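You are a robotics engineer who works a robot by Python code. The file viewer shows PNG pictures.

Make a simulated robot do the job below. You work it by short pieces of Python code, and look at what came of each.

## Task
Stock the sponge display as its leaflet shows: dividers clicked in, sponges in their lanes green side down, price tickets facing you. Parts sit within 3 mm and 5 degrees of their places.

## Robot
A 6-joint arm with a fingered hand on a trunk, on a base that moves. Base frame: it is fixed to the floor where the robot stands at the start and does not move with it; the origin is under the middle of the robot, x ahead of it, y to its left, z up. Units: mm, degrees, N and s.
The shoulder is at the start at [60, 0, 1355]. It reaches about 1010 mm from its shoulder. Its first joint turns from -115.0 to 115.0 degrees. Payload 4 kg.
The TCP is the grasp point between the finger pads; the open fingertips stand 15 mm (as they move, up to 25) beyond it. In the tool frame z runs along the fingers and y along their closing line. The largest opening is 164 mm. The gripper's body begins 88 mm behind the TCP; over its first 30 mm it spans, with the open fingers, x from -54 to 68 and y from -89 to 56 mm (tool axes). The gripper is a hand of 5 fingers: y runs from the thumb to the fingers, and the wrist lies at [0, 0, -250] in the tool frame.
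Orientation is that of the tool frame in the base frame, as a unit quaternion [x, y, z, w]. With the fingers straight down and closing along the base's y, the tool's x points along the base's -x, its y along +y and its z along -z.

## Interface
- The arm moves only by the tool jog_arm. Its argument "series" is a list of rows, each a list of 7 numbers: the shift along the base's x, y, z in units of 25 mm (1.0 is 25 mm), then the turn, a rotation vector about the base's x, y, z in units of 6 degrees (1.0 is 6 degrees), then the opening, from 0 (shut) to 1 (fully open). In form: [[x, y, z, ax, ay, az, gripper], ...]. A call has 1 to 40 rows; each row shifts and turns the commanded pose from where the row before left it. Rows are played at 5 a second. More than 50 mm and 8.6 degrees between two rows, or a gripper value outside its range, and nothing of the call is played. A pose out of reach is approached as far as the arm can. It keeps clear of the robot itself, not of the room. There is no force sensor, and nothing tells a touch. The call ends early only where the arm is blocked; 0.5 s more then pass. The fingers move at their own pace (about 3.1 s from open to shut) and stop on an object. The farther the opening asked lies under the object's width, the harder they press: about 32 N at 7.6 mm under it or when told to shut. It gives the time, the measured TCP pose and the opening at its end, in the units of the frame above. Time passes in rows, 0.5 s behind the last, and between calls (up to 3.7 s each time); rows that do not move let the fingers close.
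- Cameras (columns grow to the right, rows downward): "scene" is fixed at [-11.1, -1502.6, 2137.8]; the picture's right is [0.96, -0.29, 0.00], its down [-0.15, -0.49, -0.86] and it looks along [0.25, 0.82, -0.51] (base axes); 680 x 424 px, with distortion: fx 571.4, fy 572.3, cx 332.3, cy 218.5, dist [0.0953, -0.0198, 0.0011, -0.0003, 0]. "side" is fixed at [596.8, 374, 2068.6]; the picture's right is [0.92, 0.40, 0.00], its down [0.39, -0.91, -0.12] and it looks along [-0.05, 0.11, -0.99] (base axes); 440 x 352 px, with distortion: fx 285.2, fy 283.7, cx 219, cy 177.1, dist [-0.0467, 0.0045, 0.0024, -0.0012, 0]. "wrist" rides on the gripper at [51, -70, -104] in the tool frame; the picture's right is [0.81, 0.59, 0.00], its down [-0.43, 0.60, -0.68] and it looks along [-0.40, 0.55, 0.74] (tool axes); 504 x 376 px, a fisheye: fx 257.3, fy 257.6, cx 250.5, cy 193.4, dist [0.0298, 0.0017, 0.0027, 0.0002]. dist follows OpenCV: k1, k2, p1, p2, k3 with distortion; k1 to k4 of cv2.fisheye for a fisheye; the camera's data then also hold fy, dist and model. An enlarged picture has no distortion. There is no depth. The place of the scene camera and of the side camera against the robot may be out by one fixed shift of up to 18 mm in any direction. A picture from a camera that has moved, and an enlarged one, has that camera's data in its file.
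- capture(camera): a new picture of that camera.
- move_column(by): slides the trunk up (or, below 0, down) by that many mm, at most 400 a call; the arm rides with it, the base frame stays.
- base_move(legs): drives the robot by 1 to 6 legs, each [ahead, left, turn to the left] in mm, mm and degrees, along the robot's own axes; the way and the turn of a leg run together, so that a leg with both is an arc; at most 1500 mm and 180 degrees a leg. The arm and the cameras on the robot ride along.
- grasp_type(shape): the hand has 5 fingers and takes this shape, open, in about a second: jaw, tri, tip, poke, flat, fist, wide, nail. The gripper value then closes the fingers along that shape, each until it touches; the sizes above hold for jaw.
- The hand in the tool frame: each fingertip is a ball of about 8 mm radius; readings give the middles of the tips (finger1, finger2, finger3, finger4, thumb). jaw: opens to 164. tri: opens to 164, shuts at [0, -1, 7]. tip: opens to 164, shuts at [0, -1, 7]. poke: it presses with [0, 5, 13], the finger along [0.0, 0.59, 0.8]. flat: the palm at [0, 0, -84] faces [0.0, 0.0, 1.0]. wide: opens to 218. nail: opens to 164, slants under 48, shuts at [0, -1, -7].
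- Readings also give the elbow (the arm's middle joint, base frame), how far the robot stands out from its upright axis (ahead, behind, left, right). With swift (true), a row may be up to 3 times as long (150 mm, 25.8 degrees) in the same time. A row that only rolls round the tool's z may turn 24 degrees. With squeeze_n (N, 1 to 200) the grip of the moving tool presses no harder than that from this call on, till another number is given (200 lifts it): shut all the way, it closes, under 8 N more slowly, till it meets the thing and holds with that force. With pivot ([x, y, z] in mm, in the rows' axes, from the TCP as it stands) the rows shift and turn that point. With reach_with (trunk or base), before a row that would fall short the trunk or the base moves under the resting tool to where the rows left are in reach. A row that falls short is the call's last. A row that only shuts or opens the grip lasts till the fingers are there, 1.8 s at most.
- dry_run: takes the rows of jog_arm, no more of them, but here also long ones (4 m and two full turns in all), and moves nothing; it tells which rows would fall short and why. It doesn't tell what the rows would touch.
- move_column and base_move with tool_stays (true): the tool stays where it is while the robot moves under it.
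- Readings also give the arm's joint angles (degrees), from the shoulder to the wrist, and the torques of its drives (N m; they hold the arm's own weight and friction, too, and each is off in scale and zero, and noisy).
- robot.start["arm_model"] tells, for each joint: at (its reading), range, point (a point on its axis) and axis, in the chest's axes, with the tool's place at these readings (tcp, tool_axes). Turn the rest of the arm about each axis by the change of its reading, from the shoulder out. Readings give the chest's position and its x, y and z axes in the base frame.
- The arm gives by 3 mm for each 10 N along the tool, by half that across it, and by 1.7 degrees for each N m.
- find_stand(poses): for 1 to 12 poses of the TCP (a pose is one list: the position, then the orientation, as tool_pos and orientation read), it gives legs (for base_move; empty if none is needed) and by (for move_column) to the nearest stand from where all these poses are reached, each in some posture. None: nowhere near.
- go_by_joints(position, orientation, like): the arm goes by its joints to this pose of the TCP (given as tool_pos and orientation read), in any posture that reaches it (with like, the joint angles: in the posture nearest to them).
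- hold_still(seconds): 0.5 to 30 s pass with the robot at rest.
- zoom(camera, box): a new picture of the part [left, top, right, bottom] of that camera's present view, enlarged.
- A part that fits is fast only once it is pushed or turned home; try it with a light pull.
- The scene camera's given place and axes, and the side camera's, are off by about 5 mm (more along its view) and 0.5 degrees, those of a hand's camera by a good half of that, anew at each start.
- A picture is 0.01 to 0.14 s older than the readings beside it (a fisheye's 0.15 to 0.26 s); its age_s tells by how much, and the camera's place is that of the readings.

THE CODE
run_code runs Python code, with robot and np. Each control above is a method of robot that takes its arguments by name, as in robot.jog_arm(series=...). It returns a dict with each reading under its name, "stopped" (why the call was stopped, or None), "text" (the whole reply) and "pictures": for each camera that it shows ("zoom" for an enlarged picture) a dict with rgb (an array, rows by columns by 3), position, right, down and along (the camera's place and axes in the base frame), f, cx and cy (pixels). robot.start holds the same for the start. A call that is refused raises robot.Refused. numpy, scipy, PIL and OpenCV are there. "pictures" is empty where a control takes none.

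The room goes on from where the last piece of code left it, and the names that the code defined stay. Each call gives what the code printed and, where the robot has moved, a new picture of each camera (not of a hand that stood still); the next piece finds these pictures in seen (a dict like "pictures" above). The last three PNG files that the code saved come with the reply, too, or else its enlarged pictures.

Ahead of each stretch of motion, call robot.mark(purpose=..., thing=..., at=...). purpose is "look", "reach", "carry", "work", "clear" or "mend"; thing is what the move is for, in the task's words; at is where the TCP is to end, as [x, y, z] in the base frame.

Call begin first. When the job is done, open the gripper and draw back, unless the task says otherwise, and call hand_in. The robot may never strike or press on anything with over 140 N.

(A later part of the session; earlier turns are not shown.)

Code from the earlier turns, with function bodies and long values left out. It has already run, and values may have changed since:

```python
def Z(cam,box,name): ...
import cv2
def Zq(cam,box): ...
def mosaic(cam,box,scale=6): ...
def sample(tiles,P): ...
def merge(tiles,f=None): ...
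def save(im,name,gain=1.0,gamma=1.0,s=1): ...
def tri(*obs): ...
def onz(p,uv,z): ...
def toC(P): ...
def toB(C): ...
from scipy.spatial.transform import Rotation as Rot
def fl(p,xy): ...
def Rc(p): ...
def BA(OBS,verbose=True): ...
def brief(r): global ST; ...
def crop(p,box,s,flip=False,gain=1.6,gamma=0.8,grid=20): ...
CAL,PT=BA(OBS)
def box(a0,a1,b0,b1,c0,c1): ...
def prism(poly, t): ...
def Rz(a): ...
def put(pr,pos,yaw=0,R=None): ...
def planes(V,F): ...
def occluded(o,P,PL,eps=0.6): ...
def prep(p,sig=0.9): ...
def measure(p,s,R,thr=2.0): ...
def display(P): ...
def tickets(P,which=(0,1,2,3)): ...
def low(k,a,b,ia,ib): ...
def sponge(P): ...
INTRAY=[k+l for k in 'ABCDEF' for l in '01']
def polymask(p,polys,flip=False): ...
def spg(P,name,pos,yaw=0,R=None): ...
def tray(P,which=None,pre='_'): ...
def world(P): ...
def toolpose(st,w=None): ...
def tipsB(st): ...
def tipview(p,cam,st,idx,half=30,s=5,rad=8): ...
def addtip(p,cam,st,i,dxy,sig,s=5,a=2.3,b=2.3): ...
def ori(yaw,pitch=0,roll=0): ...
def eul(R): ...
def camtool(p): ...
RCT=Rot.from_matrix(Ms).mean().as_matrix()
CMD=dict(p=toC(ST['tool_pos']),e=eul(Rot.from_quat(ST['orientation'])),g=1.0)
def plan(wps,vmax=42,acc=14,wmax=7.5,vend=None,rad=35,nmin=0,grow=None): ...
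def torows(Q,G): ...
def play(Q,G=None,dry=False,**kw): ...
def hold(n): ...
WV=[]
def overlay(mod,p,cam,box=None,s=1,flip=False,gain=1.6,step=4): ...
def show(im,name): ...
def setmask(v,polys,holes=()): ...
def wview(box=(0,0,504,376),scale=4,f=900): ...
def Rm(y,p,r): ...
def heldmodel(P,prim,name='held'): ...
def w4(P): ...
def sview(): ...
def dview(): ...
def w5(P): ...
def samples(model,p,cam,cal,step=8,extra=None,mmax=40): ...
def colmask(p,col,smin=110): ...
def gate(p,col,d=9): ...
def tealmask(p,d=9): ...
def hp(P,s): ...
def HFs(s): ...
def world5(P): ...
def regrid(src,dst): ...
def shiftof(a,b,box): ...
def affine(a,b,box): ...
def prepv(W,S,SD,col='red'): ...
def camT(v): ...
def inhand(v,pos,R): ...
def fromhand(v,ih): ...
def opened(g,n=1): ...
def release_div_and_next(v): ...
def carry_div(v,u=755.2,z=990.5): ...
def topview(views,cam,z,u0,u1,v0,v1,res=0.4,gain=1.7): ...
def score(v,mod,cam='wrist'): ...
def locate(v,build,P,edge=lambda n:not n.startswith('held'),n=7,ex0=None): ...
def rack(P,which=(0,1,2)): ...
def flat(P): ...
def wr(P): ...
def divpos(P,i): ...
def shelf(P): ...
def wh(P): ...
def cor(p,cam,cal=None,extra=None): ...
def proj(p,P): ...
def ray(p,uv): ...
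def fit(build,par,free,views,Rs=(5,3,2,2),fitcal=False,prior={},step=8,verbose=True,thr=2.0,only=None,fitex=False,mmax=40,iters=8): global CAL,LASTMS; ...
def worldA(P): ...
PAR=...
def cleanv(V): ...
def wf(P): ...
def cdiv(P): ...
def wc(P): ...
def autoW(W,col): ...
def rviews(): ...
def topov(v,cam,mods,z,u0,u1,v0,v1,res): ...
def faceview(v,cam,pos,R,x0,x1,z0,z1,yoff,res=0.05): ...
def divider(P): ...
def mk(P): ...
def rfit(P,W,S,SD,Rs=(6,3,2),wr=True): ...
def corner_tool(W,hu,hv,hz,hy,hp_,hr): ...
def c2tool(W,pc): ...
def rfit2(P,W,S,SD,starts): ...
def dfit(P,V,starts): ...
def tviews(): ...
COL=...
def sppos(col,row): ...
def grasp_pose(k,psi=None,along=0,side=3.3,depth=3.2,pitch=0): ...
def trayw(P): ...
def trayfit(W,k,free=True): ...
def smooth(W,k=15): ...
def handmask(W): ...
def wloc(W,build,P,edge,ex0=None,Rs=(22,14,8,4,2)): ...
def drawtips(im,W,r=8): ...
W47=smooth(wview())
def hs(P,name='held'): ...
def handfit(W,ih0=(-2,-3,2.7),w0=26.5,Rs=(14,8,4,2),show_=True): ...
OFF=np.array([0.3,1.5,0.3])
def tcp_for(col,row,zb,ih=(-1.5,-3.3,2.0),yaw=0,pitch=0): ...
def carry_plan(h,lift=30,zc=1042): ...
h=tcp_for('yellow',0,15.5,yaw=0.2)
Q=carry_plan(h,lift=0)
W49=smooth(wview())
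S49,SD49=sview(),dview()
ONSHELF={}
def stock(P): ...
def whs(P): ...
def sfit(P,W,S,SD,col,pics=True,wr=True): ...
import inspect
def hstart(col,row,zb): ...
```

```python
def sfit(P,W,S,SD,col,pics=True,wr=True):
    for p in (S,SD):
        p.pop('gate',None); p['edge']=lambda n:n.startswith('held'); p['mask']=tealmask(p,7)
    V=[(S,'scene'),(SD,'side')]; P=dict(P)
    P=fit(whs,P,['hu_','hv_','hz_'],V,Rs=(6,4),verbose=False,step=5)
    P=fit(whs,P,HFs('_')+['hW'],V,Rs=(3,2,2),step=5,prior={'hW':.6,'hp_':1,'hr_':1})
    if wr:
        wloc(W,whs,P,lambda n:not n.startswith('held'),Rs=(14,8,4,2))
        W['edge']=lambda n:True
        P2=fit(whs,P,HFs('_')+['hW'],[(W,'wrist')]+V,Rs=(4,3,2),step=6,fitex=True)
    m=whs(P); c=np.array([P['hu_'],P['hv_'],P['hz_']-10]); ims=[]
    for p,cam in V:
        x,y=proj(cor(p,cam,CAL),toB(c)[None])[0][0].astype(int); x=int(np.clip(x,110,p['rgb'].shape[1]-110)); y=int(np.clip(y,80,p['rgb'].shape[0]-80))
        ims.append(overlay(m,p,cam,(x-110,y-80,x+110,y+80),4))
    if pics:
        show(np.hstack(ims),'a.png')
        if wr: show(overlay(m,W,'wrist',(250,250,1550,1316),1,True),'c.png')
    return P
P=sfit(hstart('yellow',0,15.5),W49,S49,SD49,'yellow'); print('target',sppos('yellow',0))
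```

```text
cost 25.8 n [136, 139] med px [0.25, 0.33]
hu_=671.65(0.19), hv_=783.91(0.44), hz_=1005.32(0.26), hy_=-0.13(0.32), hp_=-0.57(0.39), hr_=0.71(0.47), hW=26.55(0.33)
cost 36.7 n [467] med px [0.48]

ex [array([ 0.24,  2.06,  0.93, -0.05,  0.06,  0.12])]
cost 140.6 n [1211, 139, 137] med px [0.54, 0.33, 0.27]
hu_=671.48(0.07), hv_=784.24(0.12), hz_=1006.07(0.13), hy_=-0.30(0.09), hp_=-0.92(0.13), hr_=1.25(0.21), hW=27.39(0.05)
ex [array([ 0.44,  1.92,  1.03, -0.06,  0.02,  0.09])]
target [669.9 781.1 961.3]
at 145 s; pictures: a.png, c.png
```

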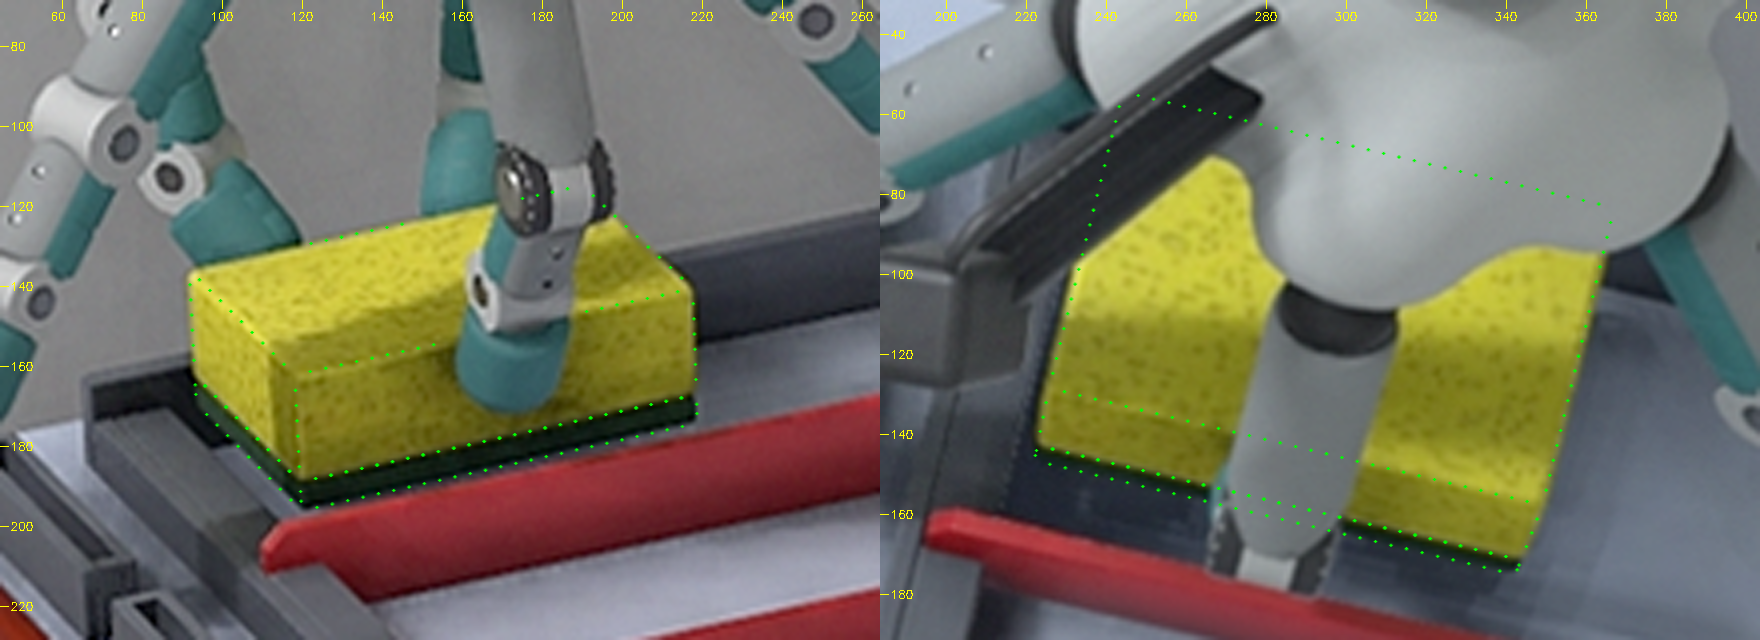

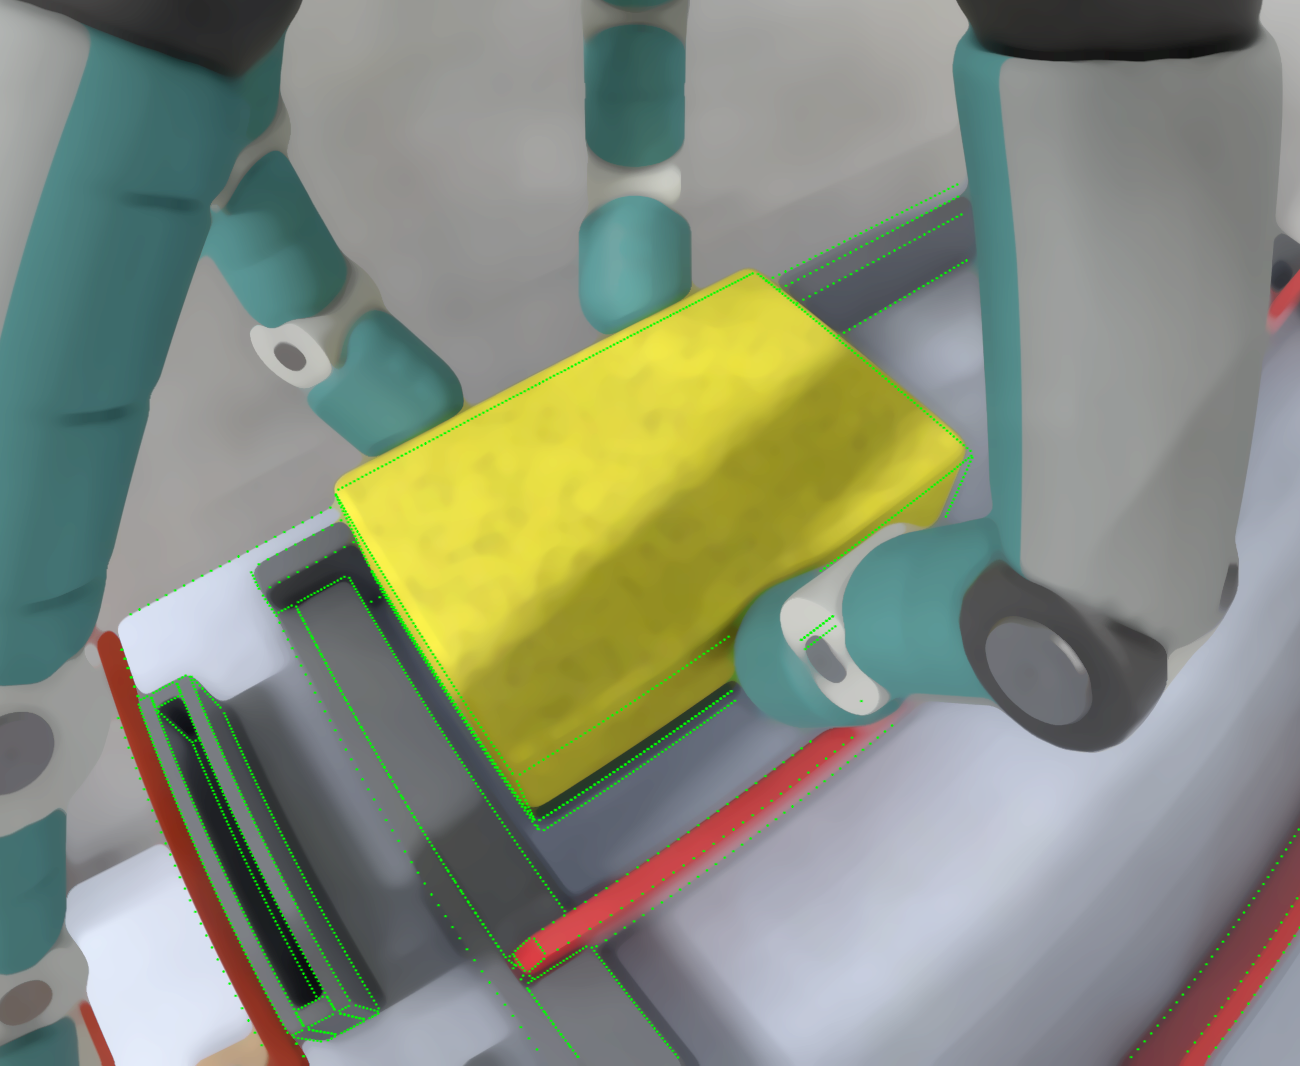

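```python
def place(P,col,row,du=0,zrel=3.3,dyaw=None,dpitch=0):
    R=Rm(P['hy_'],P['hp_'],P['hr_']); mid=np.array([P['hu_'],P['hv_'],P['hz_']])-R@[0,0,PAR['sh']*.6]
    t=sppos(col,row)+[du,0,0]; d=t-mid; d[2]=t[2]+zrel+PAR['sh']-P['hz_']
    dy=PAR['dyaw']-P['hy_'] if dyaw is None else dyaw
    a=np.r_[CMD['p'],CMD['e']]; b=a+np.r_[d,dy,dpitch,0]; print('correction',np.round(d,1),round(dy,2))
    n=5 if abs(d[2])<16 else 7; s=np.array([.06,.25,.55,.85,1.] if n==5 else [.02,.1,.3,.55,.78,.94,1.]); l=np.array([.65,1,1,1,1] if n==5 else [.65,1,1,1,1,1,1])
    Q=a+(b-a)*l[:,None]; Q[:,2]=a[2]+d[2]*s
    robot.mark(purpose='carry',thing=col+' sponge',at=toB(b[:3]).tolist())
    return play(Q)
def letgo(col,g=71):
    robot.mark(purpose='clear',thing=col+' sponge',at=toB(CMD['p']).tolist())
    return play(hold(1),g/164)
def reach_plan(g,zc=1024,up=50,via=None):
    p,e=CMD['p'],CMD['e']; f=lambda t:e+(g[3:]-e)*t
    vm=min(400,p[1]-100); t=(p[1]-vm)/(p[1]-g[1]); um=min(p[0]+(g[0]-p[0])*t,725)
    w=[np.r_[p[0],p[1],zc,e],np.r_[um,vm,zc,f(t)],np.r_[g[0],g[1],max(g[2]+up,905),g[3:]],g]
    return plan(w,vmax=42,acc=12,vend=6,rad=[22,110,35])
def reach(k,g,op=78,**kw):
    Q=reach_plan(g,**kw); G=np.full(len(Q),op/164); G[:2]=CMD['g']
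    robot.mark(purpose='reach',thing=COL[k]+' sponge',at=toB(g[:3]).tolist()); return play(Q,G)
r=place(P,'yellow',0,du=-0.2)
W50=smooth(wview()); S50,SD50=sview(),dview()
P=sfit(dict(P,hu_=669.5,hv_=781,hz_=993.6),W50,S50,SD50,'yellow')
```

```text
correction [ -2.1  -3.  -11.8] -0.05
t 146.4 stop None C [666.9 780.3 995.8] rot(cart zyx) [-0.12, 0.11, 0.01] open 59.5
 tips [[110.1, -35.0, -8.2], [22.4, 30.7, 6.8], [-21.9, 30.6, 6.2], [-107.6, -34.3, -6.3], [0.2, -37.3, 5.8]]
 j [-41.5, 37.6, 0.0, 93.0, 0.2, 49.4, -57.6] tq [-0.29, -25.13, -0.01, -9.58, 0.13, -0.12, -0.34] chest [42.0, 493.2, 1225.0]
 rows 5 cmd [666.6 782.9 996.3] [0.15, 0.0, 0.0] meas-cmd [ 0.3 -2.6 -0.5]
cost 13.3 n [45, 139] med px [0.24, 0.26]
hu_=669.36(0.21), hv_=781.23(0.54), hz_=993.10(0.37), hy_=-0.21(0.33), hp_=-0.97(0.49), hr_=1.58(0.44), hW=26.64(0.39)
cost 42.8 n [480] med px [0.52]

ex [array([-1.51,  3.38, -1.59, -0.1 ,  0.14,  0.14])]
cost 141.1 n [1190, 47, 135] med px [0.54, 0.38, 0.51]
hu_=669.02(0.07), hv_=782.68(0.26), hz_=992.52(0.35), hy_=-0.83(0.08), hp_=-2.65(0.12), hr_=1.18(0.19), hW=27.51(0.12)
ex [array([-1.54,  3.28, -1.62, -0.12,  0.14,  0.16])]
at 146 s; pictures: scene, wrist, side, a.png, c.png
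```

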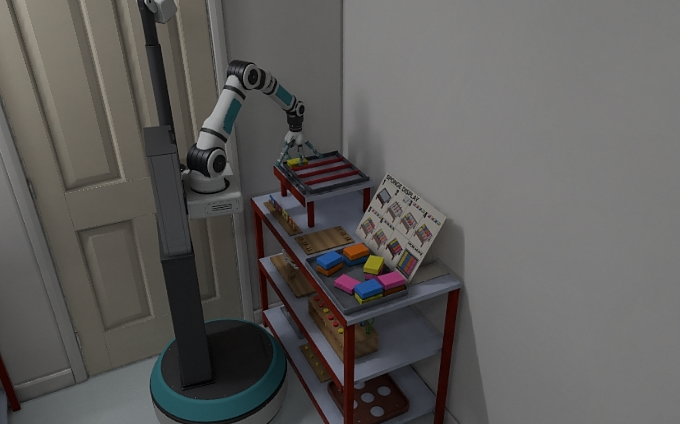

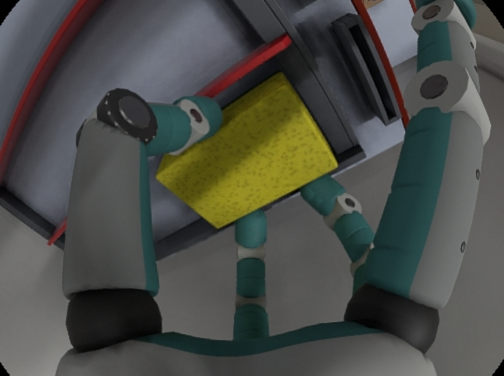

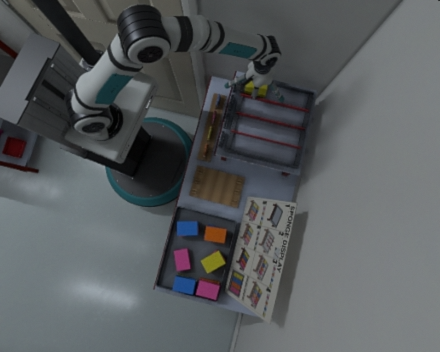

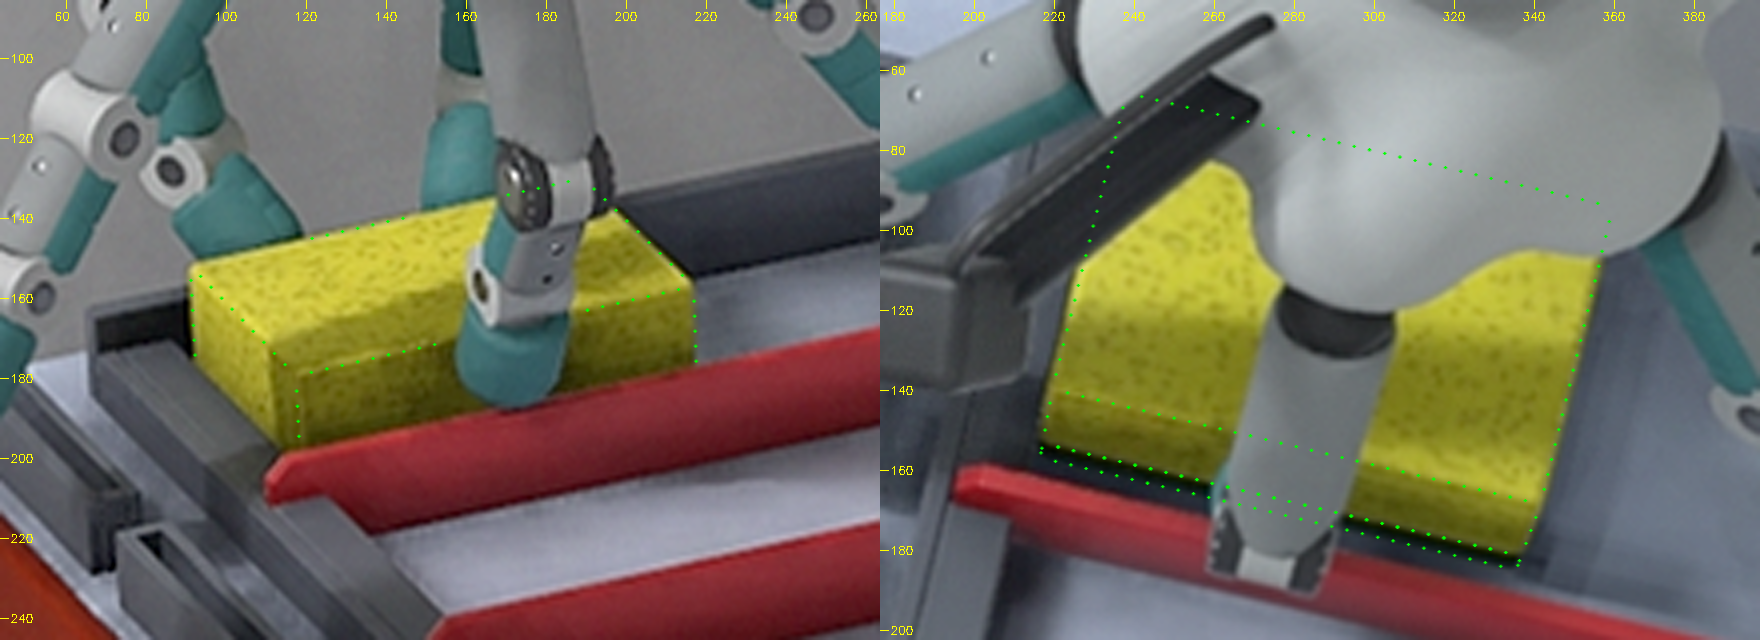

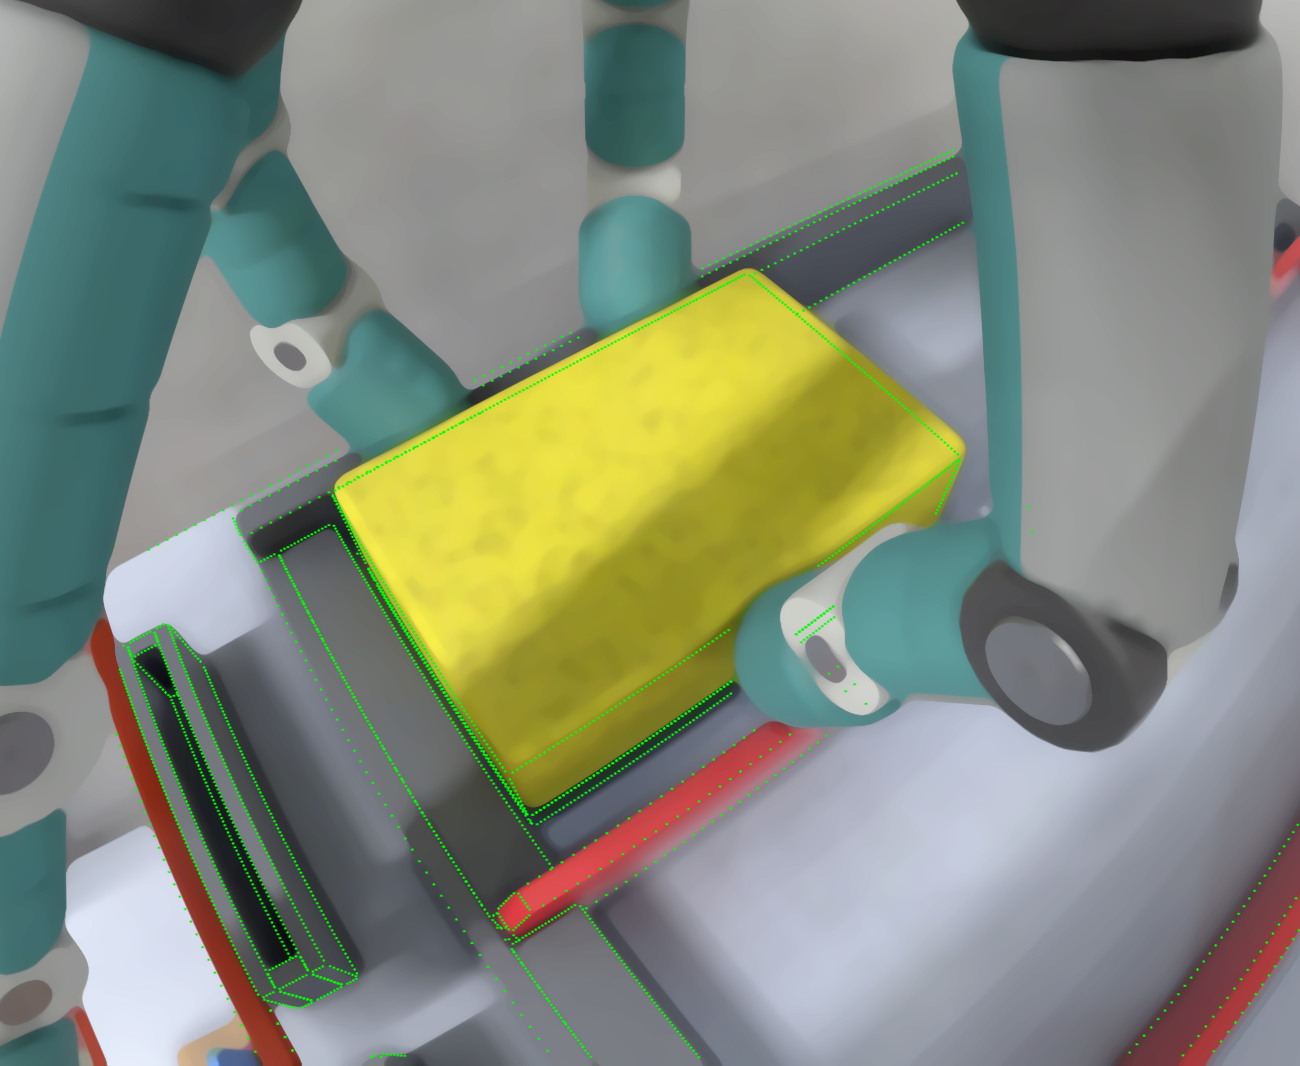

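```python
TOFF=np.array([2.0,-1.0,1.0,0,0,0])
def shelved(k,col,row):
    INTRAY.remove(k); ONSHELF[k]=(col,row); t=sppos(col,row); PAR.update({k+'U':t[0],k+'V':t[1],k+'Y':PAR['dyaw']})
def check(ks,pic=True):
    S,SD=sview(),dview()
    for p in (S,SD): p['edge']=lambda n:n.startswith('sp'); p['mask']=tealmask(p,7)
    P=fit(stock,PAR,[k+a for k in ks for a in 'UVY'],[(S,'scene'),(SD,'side')],Rs=(5,3,2,2),step=5,verbose=False)
    for k in ks:
        t=sppos(*ONSHELF[k]); print(k,ONSHELF[k],'du %.1f dv %.1f dyaw %.1f'%(P[k+'U']-t[0],P[k+'V']-t[1],P[k+'Y']-PAR['dyaw']))
        PAR.update({k+a:P[k+a] for a in 'UVY'})
    if pic: show(overlay(stock(PAR),SD,'side',(60,40,660,620),1.5),'b.png')
    return S,SD
def atgrasp(k,pic=True):
    W=smooth(wview()); wloc(W,tray,PAR,lambda n:n.startswith('sp'))
    ih=inhand(W,[PAR[k+'u'],PAR[k+'v'],PAR['sz']+PAR['sh']*(int(k[1])+1)],Rz(PAR[k+'y']))
    t=RCT@ih[0]+TCT; print('sponge top centre in tool',np.round(t,1))
    if pic: show(overlay(tray(PAR),W,'wrist',(250,150,1550,1250),.7,True),'c.png')
    return W,t
Rs_,Ts_=[],[]
for W in WV:
    q=cor(W,'wrist',CAL,None); p,R=toolpose(W['st']); Rs_.append(R.T@np.stack([q['right'],q['down'],q['along']],1)); Ts_.append(R.T@(q['position']-p))
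RCT=Rot.from_matrix(Rs_).mean().as_matrix(); TCT=np.median(Ts_,0); print(TCT,np.std(Ts_,0))
print('C1 was',np.round(RCT@inhand(W47,[545.02,34.23,PAR['sz']+2*PAR['sh']],np.eye(3))[0]+TCT,1))
letgo('yellow'); shelved('C1','yellow',0)
g=grasp_pose('A1')+TOFF; print(g)
r=reach('A1',g)
check(['C1']); W,t=atgrasp('A1')
```

```text
[  48.7  -65.4 -103.1] [0.8 0.9 0.9]
C1 was [-0.8 -0.7  2.4]
t 147.9 stop None C [667.  780.6 996.1] rot(cart zyx) [-0.12, 0.0, 0.0] open 70.2
 tips [[110.1, -35.0, -8.2], [25.4, 34.9, 7.6], [-24.9, 34.1, 5.5], [-107.0, -34.7, -4.8], [0.5, -43.0, 6.2]]
 j [-41.5, 37.6, 0.0, 93.0, 0.2, 49.4, -57.6] tq [0.24, -24.68, 0.18, -9.74, 0.03, -0.05, -0.37] chest [42.0, 493.3, 1225.0]
 rows 1 cmd [666.6 782.9 996.3] [0.15, 0.0, 0.0] meas-cmd [ 0.5 -2.3 -0.2]
[534.1 169.7 869.2  15.    0.    0. ]
t 153.3 stop None C [535.  167.1 868.5] rot(cart zyx) [14.6, 0.06, 0.25] open 78.4
 tips [[114.2, -36.5, -10.5], [27.1, 38.2, 6.8], [-27.4, 37.7, 5.8], [-112.8, -37.0, -10.9], [-0.7, -47.3, 5.2]]
 j [31.1, 40.5, 0.0, 114.1, 0.3, 25.6, -145.0] tq [-0.3, -21.98, 0.21, -6.31, -0.04, -0.18, -0.35] chest [42.4, 490.5, 1225.2]
 rows 22 cmd [534.1 169.7 869.2] [15.01, 0.0, 0.0] meas-cmd [ 0.9 -2.5 -0.7]
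C1 ('yellow', 0) du -0.8 dv 0.9 dyaw 0.2
cost 153.8 n [1028] med px [0.86]

ex [array([-0.72, -0.69, -1.61, -0.11,  0.01,  0.03])]
sponge top centre in tool [1.9 1.8 4. ]
at 153 s; pictures: scene, wrist, side, b.png, c.png
```

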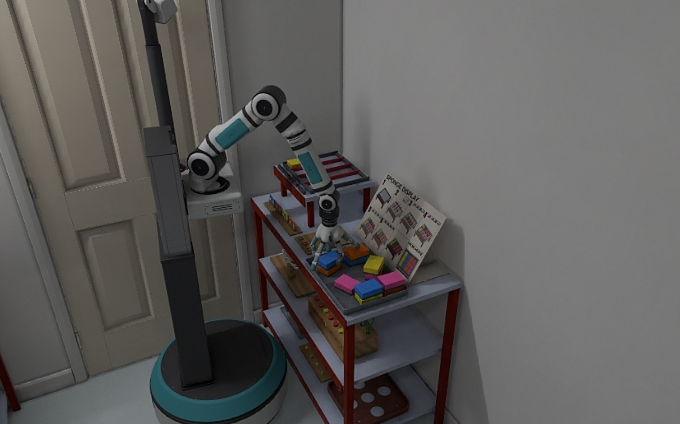

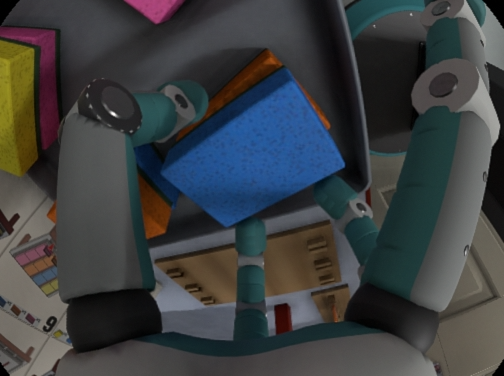

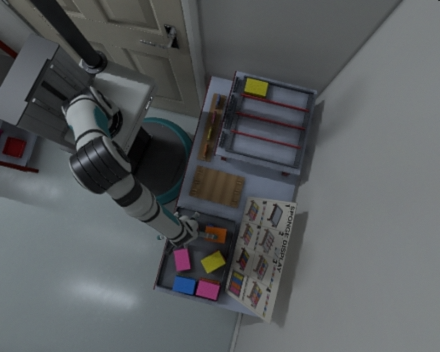

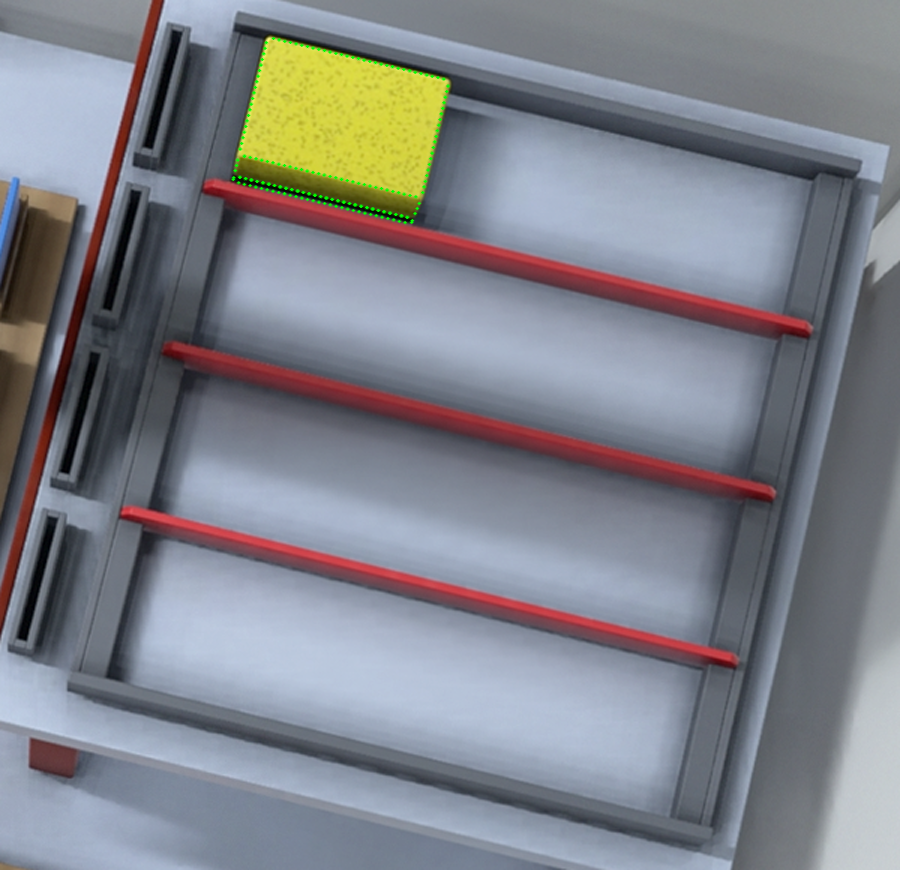

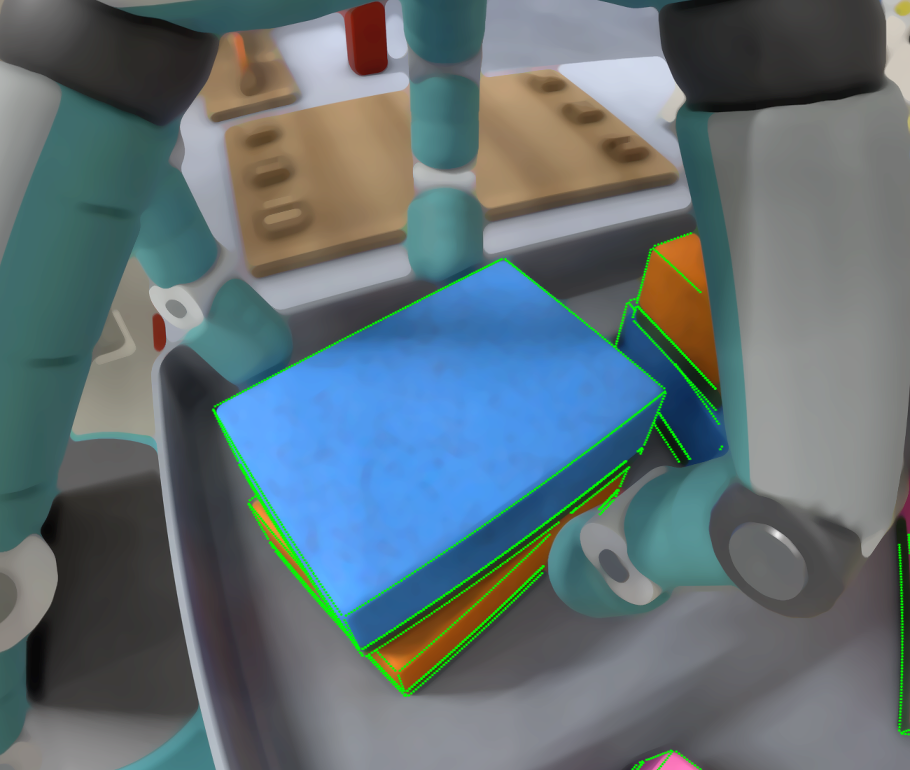

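```python
IHREF=np.array([-0.5,-0.8,2.4])
def grip(t,g=62,sq=6,fixx=True,ref=None):
    d=t-(IHREF if ref is None else ref)
    if not fixx: d[0]=0
    p=CMD['p']+Rm(*CMD['e'])@(d*[-1,1,-1]); e=CMD['e'].copy()
    Q=np.array([np.r_[p,e]]*2); r=play(Q,[CMD['g']-6/164,g/164],squeeze_n=sq); return t-d
def hover_pose(col,row,ihx=-0.5,pitch=0,zb=None):
    zb=(15.5 if row==0 else 32.5) if zb is None else zb
    c=sppos(col,row)+[0,0,zb+PAR['sh']]
    return np.r_[c+[-1.7+ihx,1.2,2.4],0.15,pitch,0],zb
def carry(k,row,ihx=-0.5,lift=30,pitch=0,pics=True,**kw):
    col=COL[k]; h,zb=hover_pose(col,row,ihx,pitch); Q=carry_plan(h,lift,**kw)
    Q=np.vstack([np.r_[CMD['p']+[0,0,1.2],CMD['e']],Q])
    robot.mark(purpose='carry',thing=col+' sponge',at=toB(h[:3]).tolist()); r=play(Q)
    W=smooth(wview()); S,SD=sview(),dview(); P=sfit(hstart(col,row,zb),W,S,SD,col,pics); print('target',sppos(col,row)); return P
ih=grip(t)
P=carry('A1',0,ih[0])
```

```text
t 154.8 stop None C [531.8 168.6 867.9] rot(cart zyx) [14.6, 0.06, 0.25] open 62.5
 tips [[105.0, -34.4, -5.2], [22.5, 31.2, 6.1], [-23.3, 31.0, 6.0], [-105.9, -33.5, -5.6], [0.2, -36.8, 5.9]]
 j [31.2, 40.4, 0.0, 114.7, 0.3, 25.1, -145.1] tq [0.14, -22.52, 0.08, -6.22, 0.16, -0.11, -0.35] chest [42.4, 490.5, 1225.2]
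 rows 2 cmd [531.1 171.5 867.5] [15.01, 0.0, 0.0] meas-cmd [ 0.7 -3.   0.4]
t 160.2 stop None C [ 668.6  700.7 1007.3] rot(cart zyx) [0.1, -0.13, 0.22] open 63.0
 tips [[109.5, -34.5, -7.9], [22.7, 31.4, 6.8], [-23.3, 31.7, 6.0], [-107.8, -35.0, -7.1], [-0.1, -38.4, 6.2]]
 j [-34.3, 31.5, 0.0, 101.3, 0.2, 46.9, -65.1] tq [0.35, -22.53, 0.14, -9.38, 0.12, -0.05, -0.36] chest [40.3, 492.5, 1224.6]
 rows 22 cmd [ 667.5  703.8 1008.2] [0.15, 0.0, 0.0] meas-cmd [ 1.2 -3.2 -0.9]
cost 11.1 n [40, 52] med px [0.91, 0.55]
hu_=668.01(0.54), hv_=704.90(0.63), hz_=1002.18(0.78), hy_=-0.55(0.73), hp_=-0.15(0.89), hr_=0.10(0.87), hW=26.61(0.38)
cost 62.3 n [593] med px [0.72]

ex [array([ 0.88,  1.25,  1.49, -0.01,  0.08, -0.08])]
cost 120.4 n [926, 79, 75] med px [0.62, 0.68, 0.92]
hu_=668.59(0.09), hv_=704.28(0.49), hz_=999.59(0.37), hy_=0.37(0.21), hp_=2.85(0.26), hr_=5.40(0.98), hW=26.33(0.31)
ex [array([ 0.88,  1.28,  1.49, -0.  ,  0.09, -0.08])]
target [669.7 702.6 961.3]
at 160 s; pictures: scene, wrist, side, a.png, c.png
```

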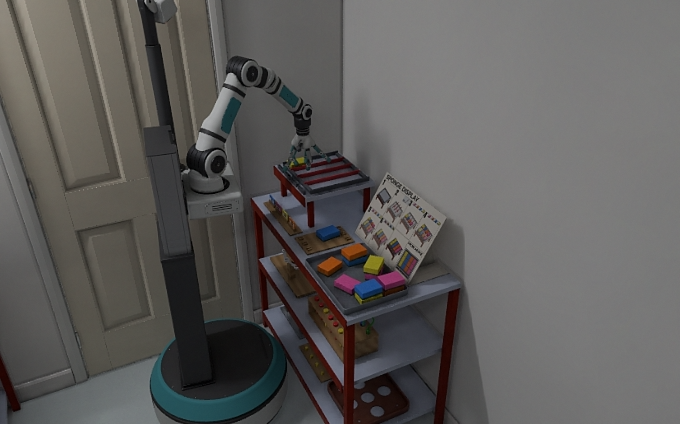

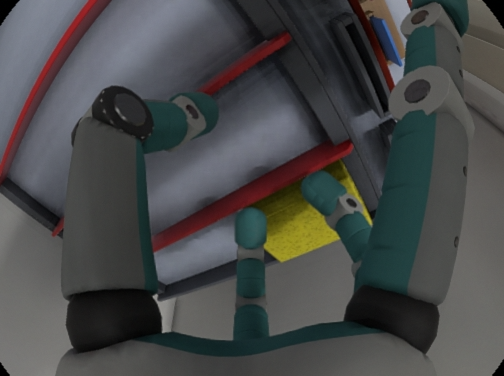

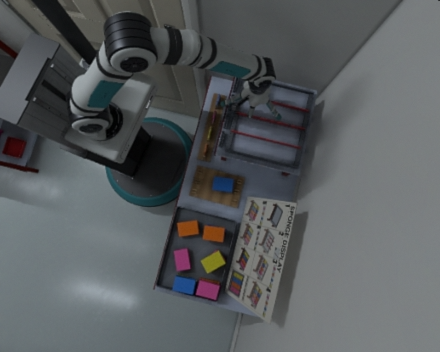

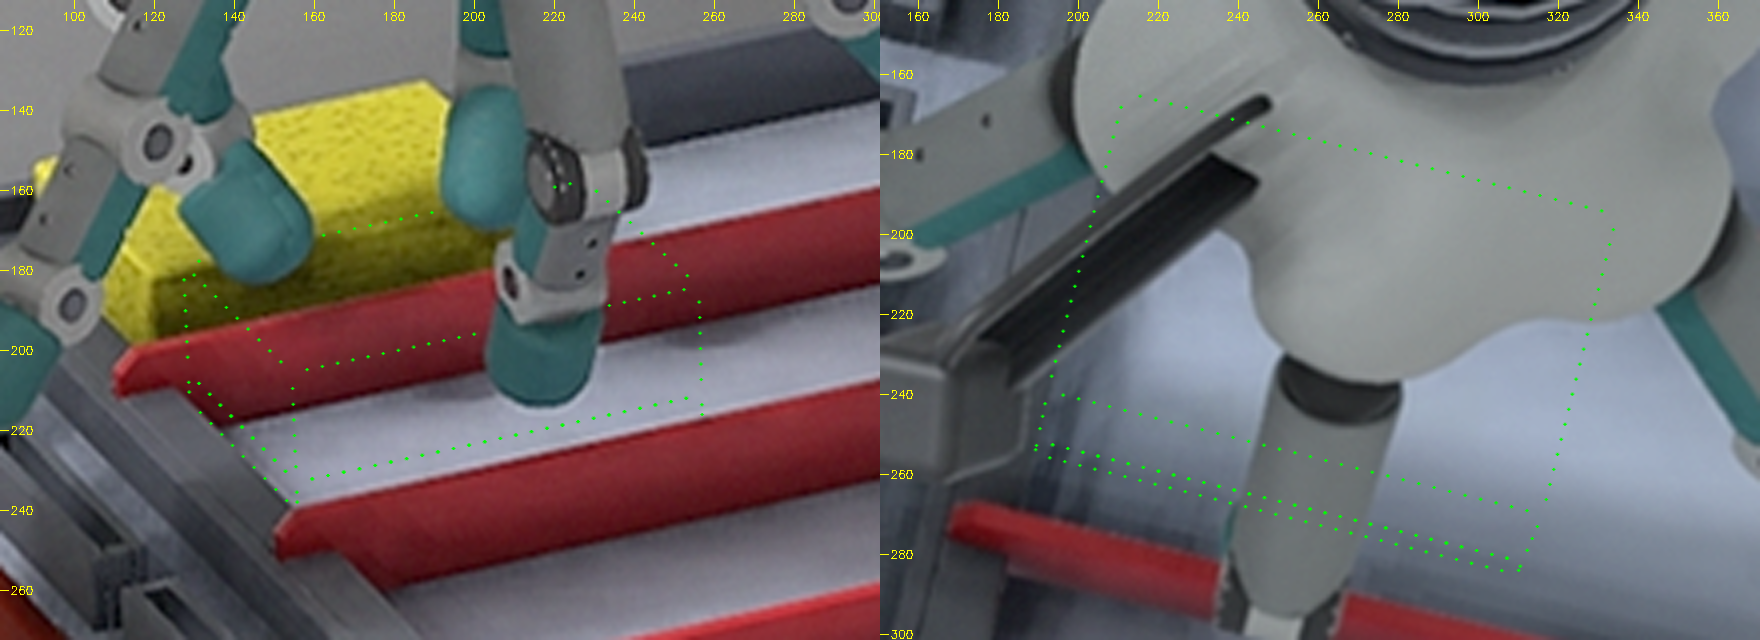

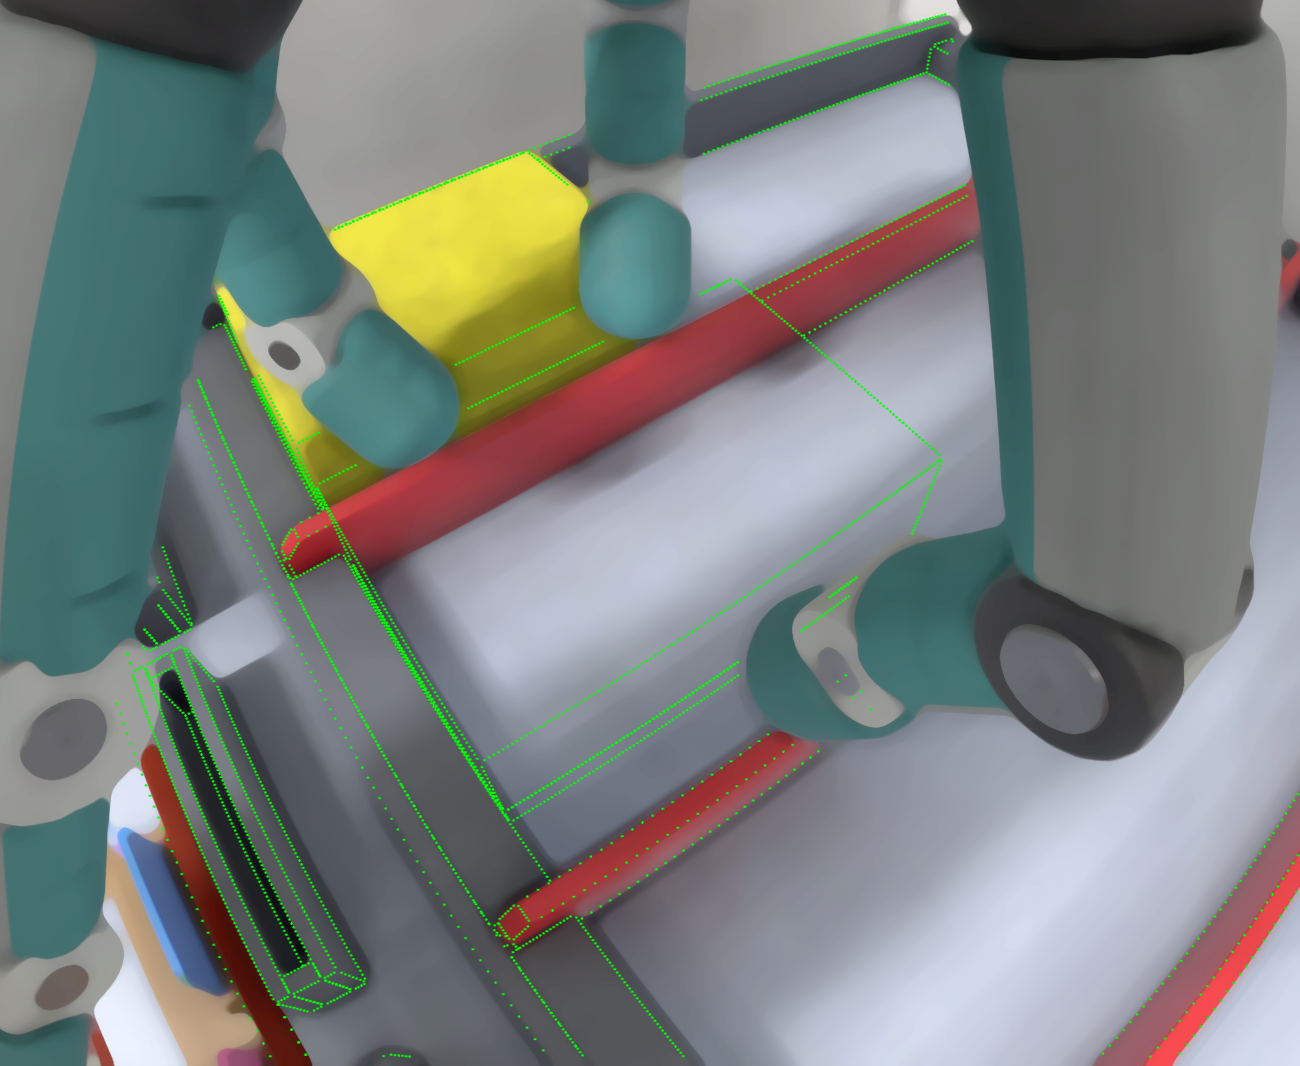

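```python
S51,SD51=rviews()
def rs_(P):
    m=rack(P,()); m.update(spg(P,'spX',(P['Xu'],P['Xv'],P['Xz']),R=Rm(P['Xy'],P['Xp'],P['Xr']))); return m
q=cor(SD51,'side',CAL); mk_=colmask(SD51,'blue'); n,lab,st,ce=cv2.connectedComponentsWithStats(mk_); i=1+np.argmax(st[1:,4]); print(st[i],ce[i])
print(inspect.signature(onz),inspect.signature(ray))
c=toC(onz(q,ce[i],838)) if True else None; print(c)
P=dict(PAR); P.update(Xu=c[0],Xv=c[1],Xz=809.3,Xy=0,Xp=0,Xr=0)
for p in (S51,SD51): p['edge']=lambda n:True
V=[(S51,'scene'),(SD51,'side')]
P=fit(rs_,P,['Xu','Xv','Xy'],V,Rs=(10,6,3),step=5,verbose=False)
P=fit(rs_,P,['Xu','Xv','Xy','Xz','Xp','Xr','ru','rv','ryaw'],V,Rs=(3,2),step=5)
show(overlay(rs_(P),S51,'scene',None,2),'a.png');show(overlay(rs_(P),SD51,'side',None,2),'b.png')
```

```text
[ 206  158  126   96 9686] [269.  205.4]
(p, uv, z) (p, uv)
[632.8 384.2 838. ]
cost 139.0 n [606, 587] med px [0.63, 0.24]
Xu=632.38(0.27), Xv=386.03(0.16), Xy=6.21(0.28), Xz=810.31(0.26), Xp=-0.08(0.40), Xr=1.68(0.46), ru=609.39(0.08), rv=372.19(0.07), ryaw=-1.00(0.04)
at 160 s; pictures: a.png, b.png
```

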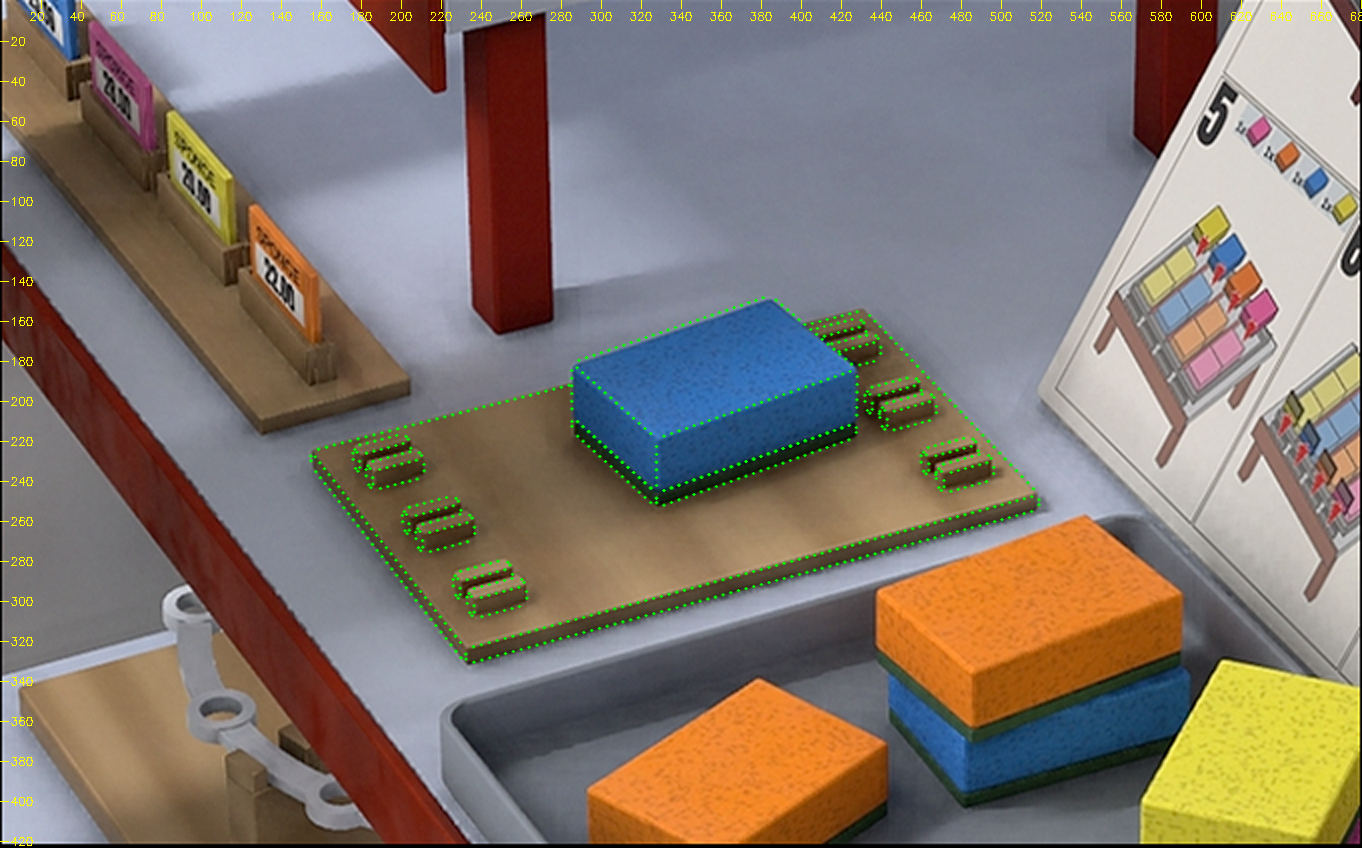

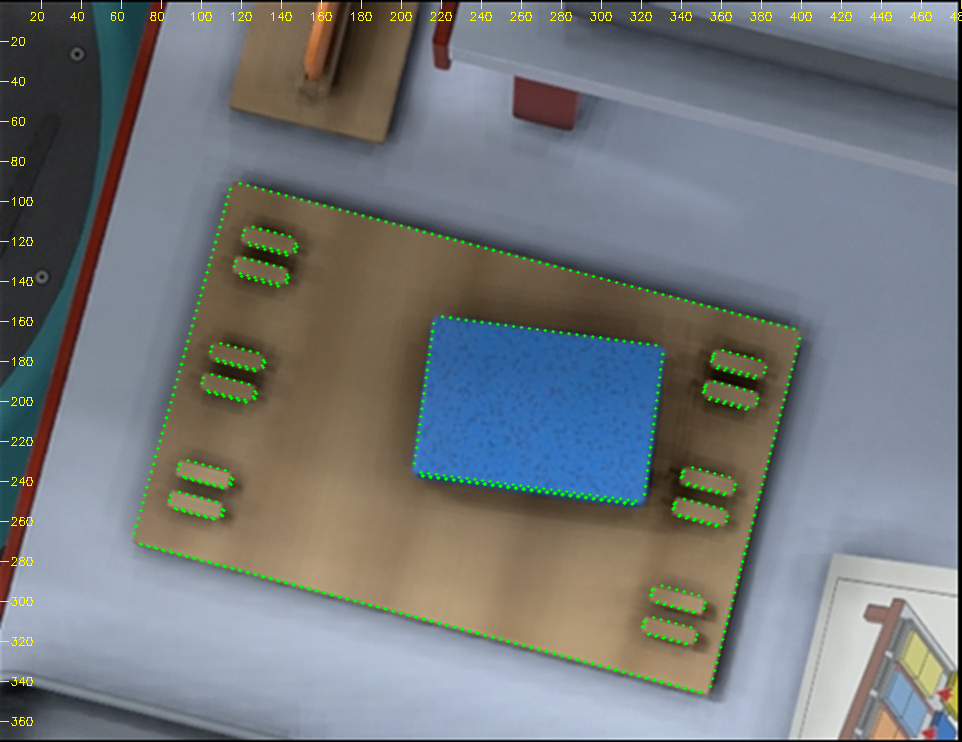

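```python
PAR.update({k:P[k] for k in('Xu','Xv','Xy','Xz','Xp','Xr','ru','rv','ryaw')}); PAR.update(Xv=385.4,Xz=810.0,Xp=0,Xr=0)
INTRAY.remove('A1')
g=np.r_[np.array([632.4,385.3,840.2])+Rz(6.2)@[0,5.3,0],6.2,0,0]
robot.mark(purpose='mend',thing='dropped blue sponge',at=toB(g[:3]).tolist())
Q=plan([(667.5,703.8,1028,0.15,0,0),(g[0],g[1],1024,g[3],0,0),g],vmax=42,acc=12,vend=6,rad=[18,55]); print(np.round(Q,1))
r=play(Q,78/164)
W=smooth(wview()); wloc(W,rs_,PAR,lambda n:True)
t=RCT@inhand(W,[PAR['Xu'],PAR['Xv'],PAR['Xz']+PAR['sh']],np.eye(3))[0]+TCT; print('top centre in tool',np.round(t,1))
show(overlay(rs_(PAR),W,'wrist',(250,150,1550,1250),.7,True),'c.png')
```

```text
[[ 667.5  703.8 1017.2    0.2    0.     0. ]
 [ 665.9  689.4 1027.7    0.4    0.     0. ]
 [ 662.3  658.2 1027.4    1.     0.     0. ]
 [ 657.8  618.4 1026.9    1.8    0.     0. ]
 [ 653.2  578.1 1026.4    2.6    0.     0. ]
 [ 648.6  537.8 1025.9    3.4    0.     0. ]
 [ 644.   497.5 1025.4    4.1    0.     0. ]
 [ 639.4  457.2 1024.9    4.9    0.     0. ]
 [ 634.9  417.6 1019.4    5.7    0.     0. ]
 [ 632.1  393.   989.3    6.2    0.     0. ]
 [ 631.8  390.6  951.4    6.2    0.     0. ]
 [ 631.8  390.6  918.8    6.2    0.     0. ]
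 [ 631.8  390.6  891.9    6.2    0.     0. ]
 [ 631.8  390.6  870.6    6.2    0.     0. ]
 [ 631.8  390.6  854.9    6.2    0.     0. ]
 [ 631.8  390.6  844.8    6.2    0.     0. ]
 [ 631.8  390.6  840.2    6.2    0.     0. ]]
t 163.9 stop None C [631.8 388.1 840.3] rot(cart zyx) [6.22, 0.08, 0.24] open 78.3
 tips [[109.5, -34.5, -7.9], [27.7, 37.8, 6.8], [-27.1, 38.1, 6.8], [-107.8, -35.0, -7.1], [0.3, -47.1, 6.1]]
 j [1.3, 44.1, 0.0, 114.0, 0.9, 22.1, -107.4] tq [0.19, -23.25, 0.21, -6.14, 0.08, -0.12, -0.32] chest [41.4, 490.3, 1226.2]
 rows 17 cmd [631.8 390.6 840.2] [6.2, 0.0, 0.0] meas-cmd [-0.  -2.5  0.1]
cost 51.8 n [421] med px [0.8]

ex [array([ 0.06,  3.03, -2.64,  0.41, -0.07, -0.  ])]
top centre in tool [ 0.7 -2.4  4.7]
at 164 s; pictures: scene, wrist, side, c.png
```

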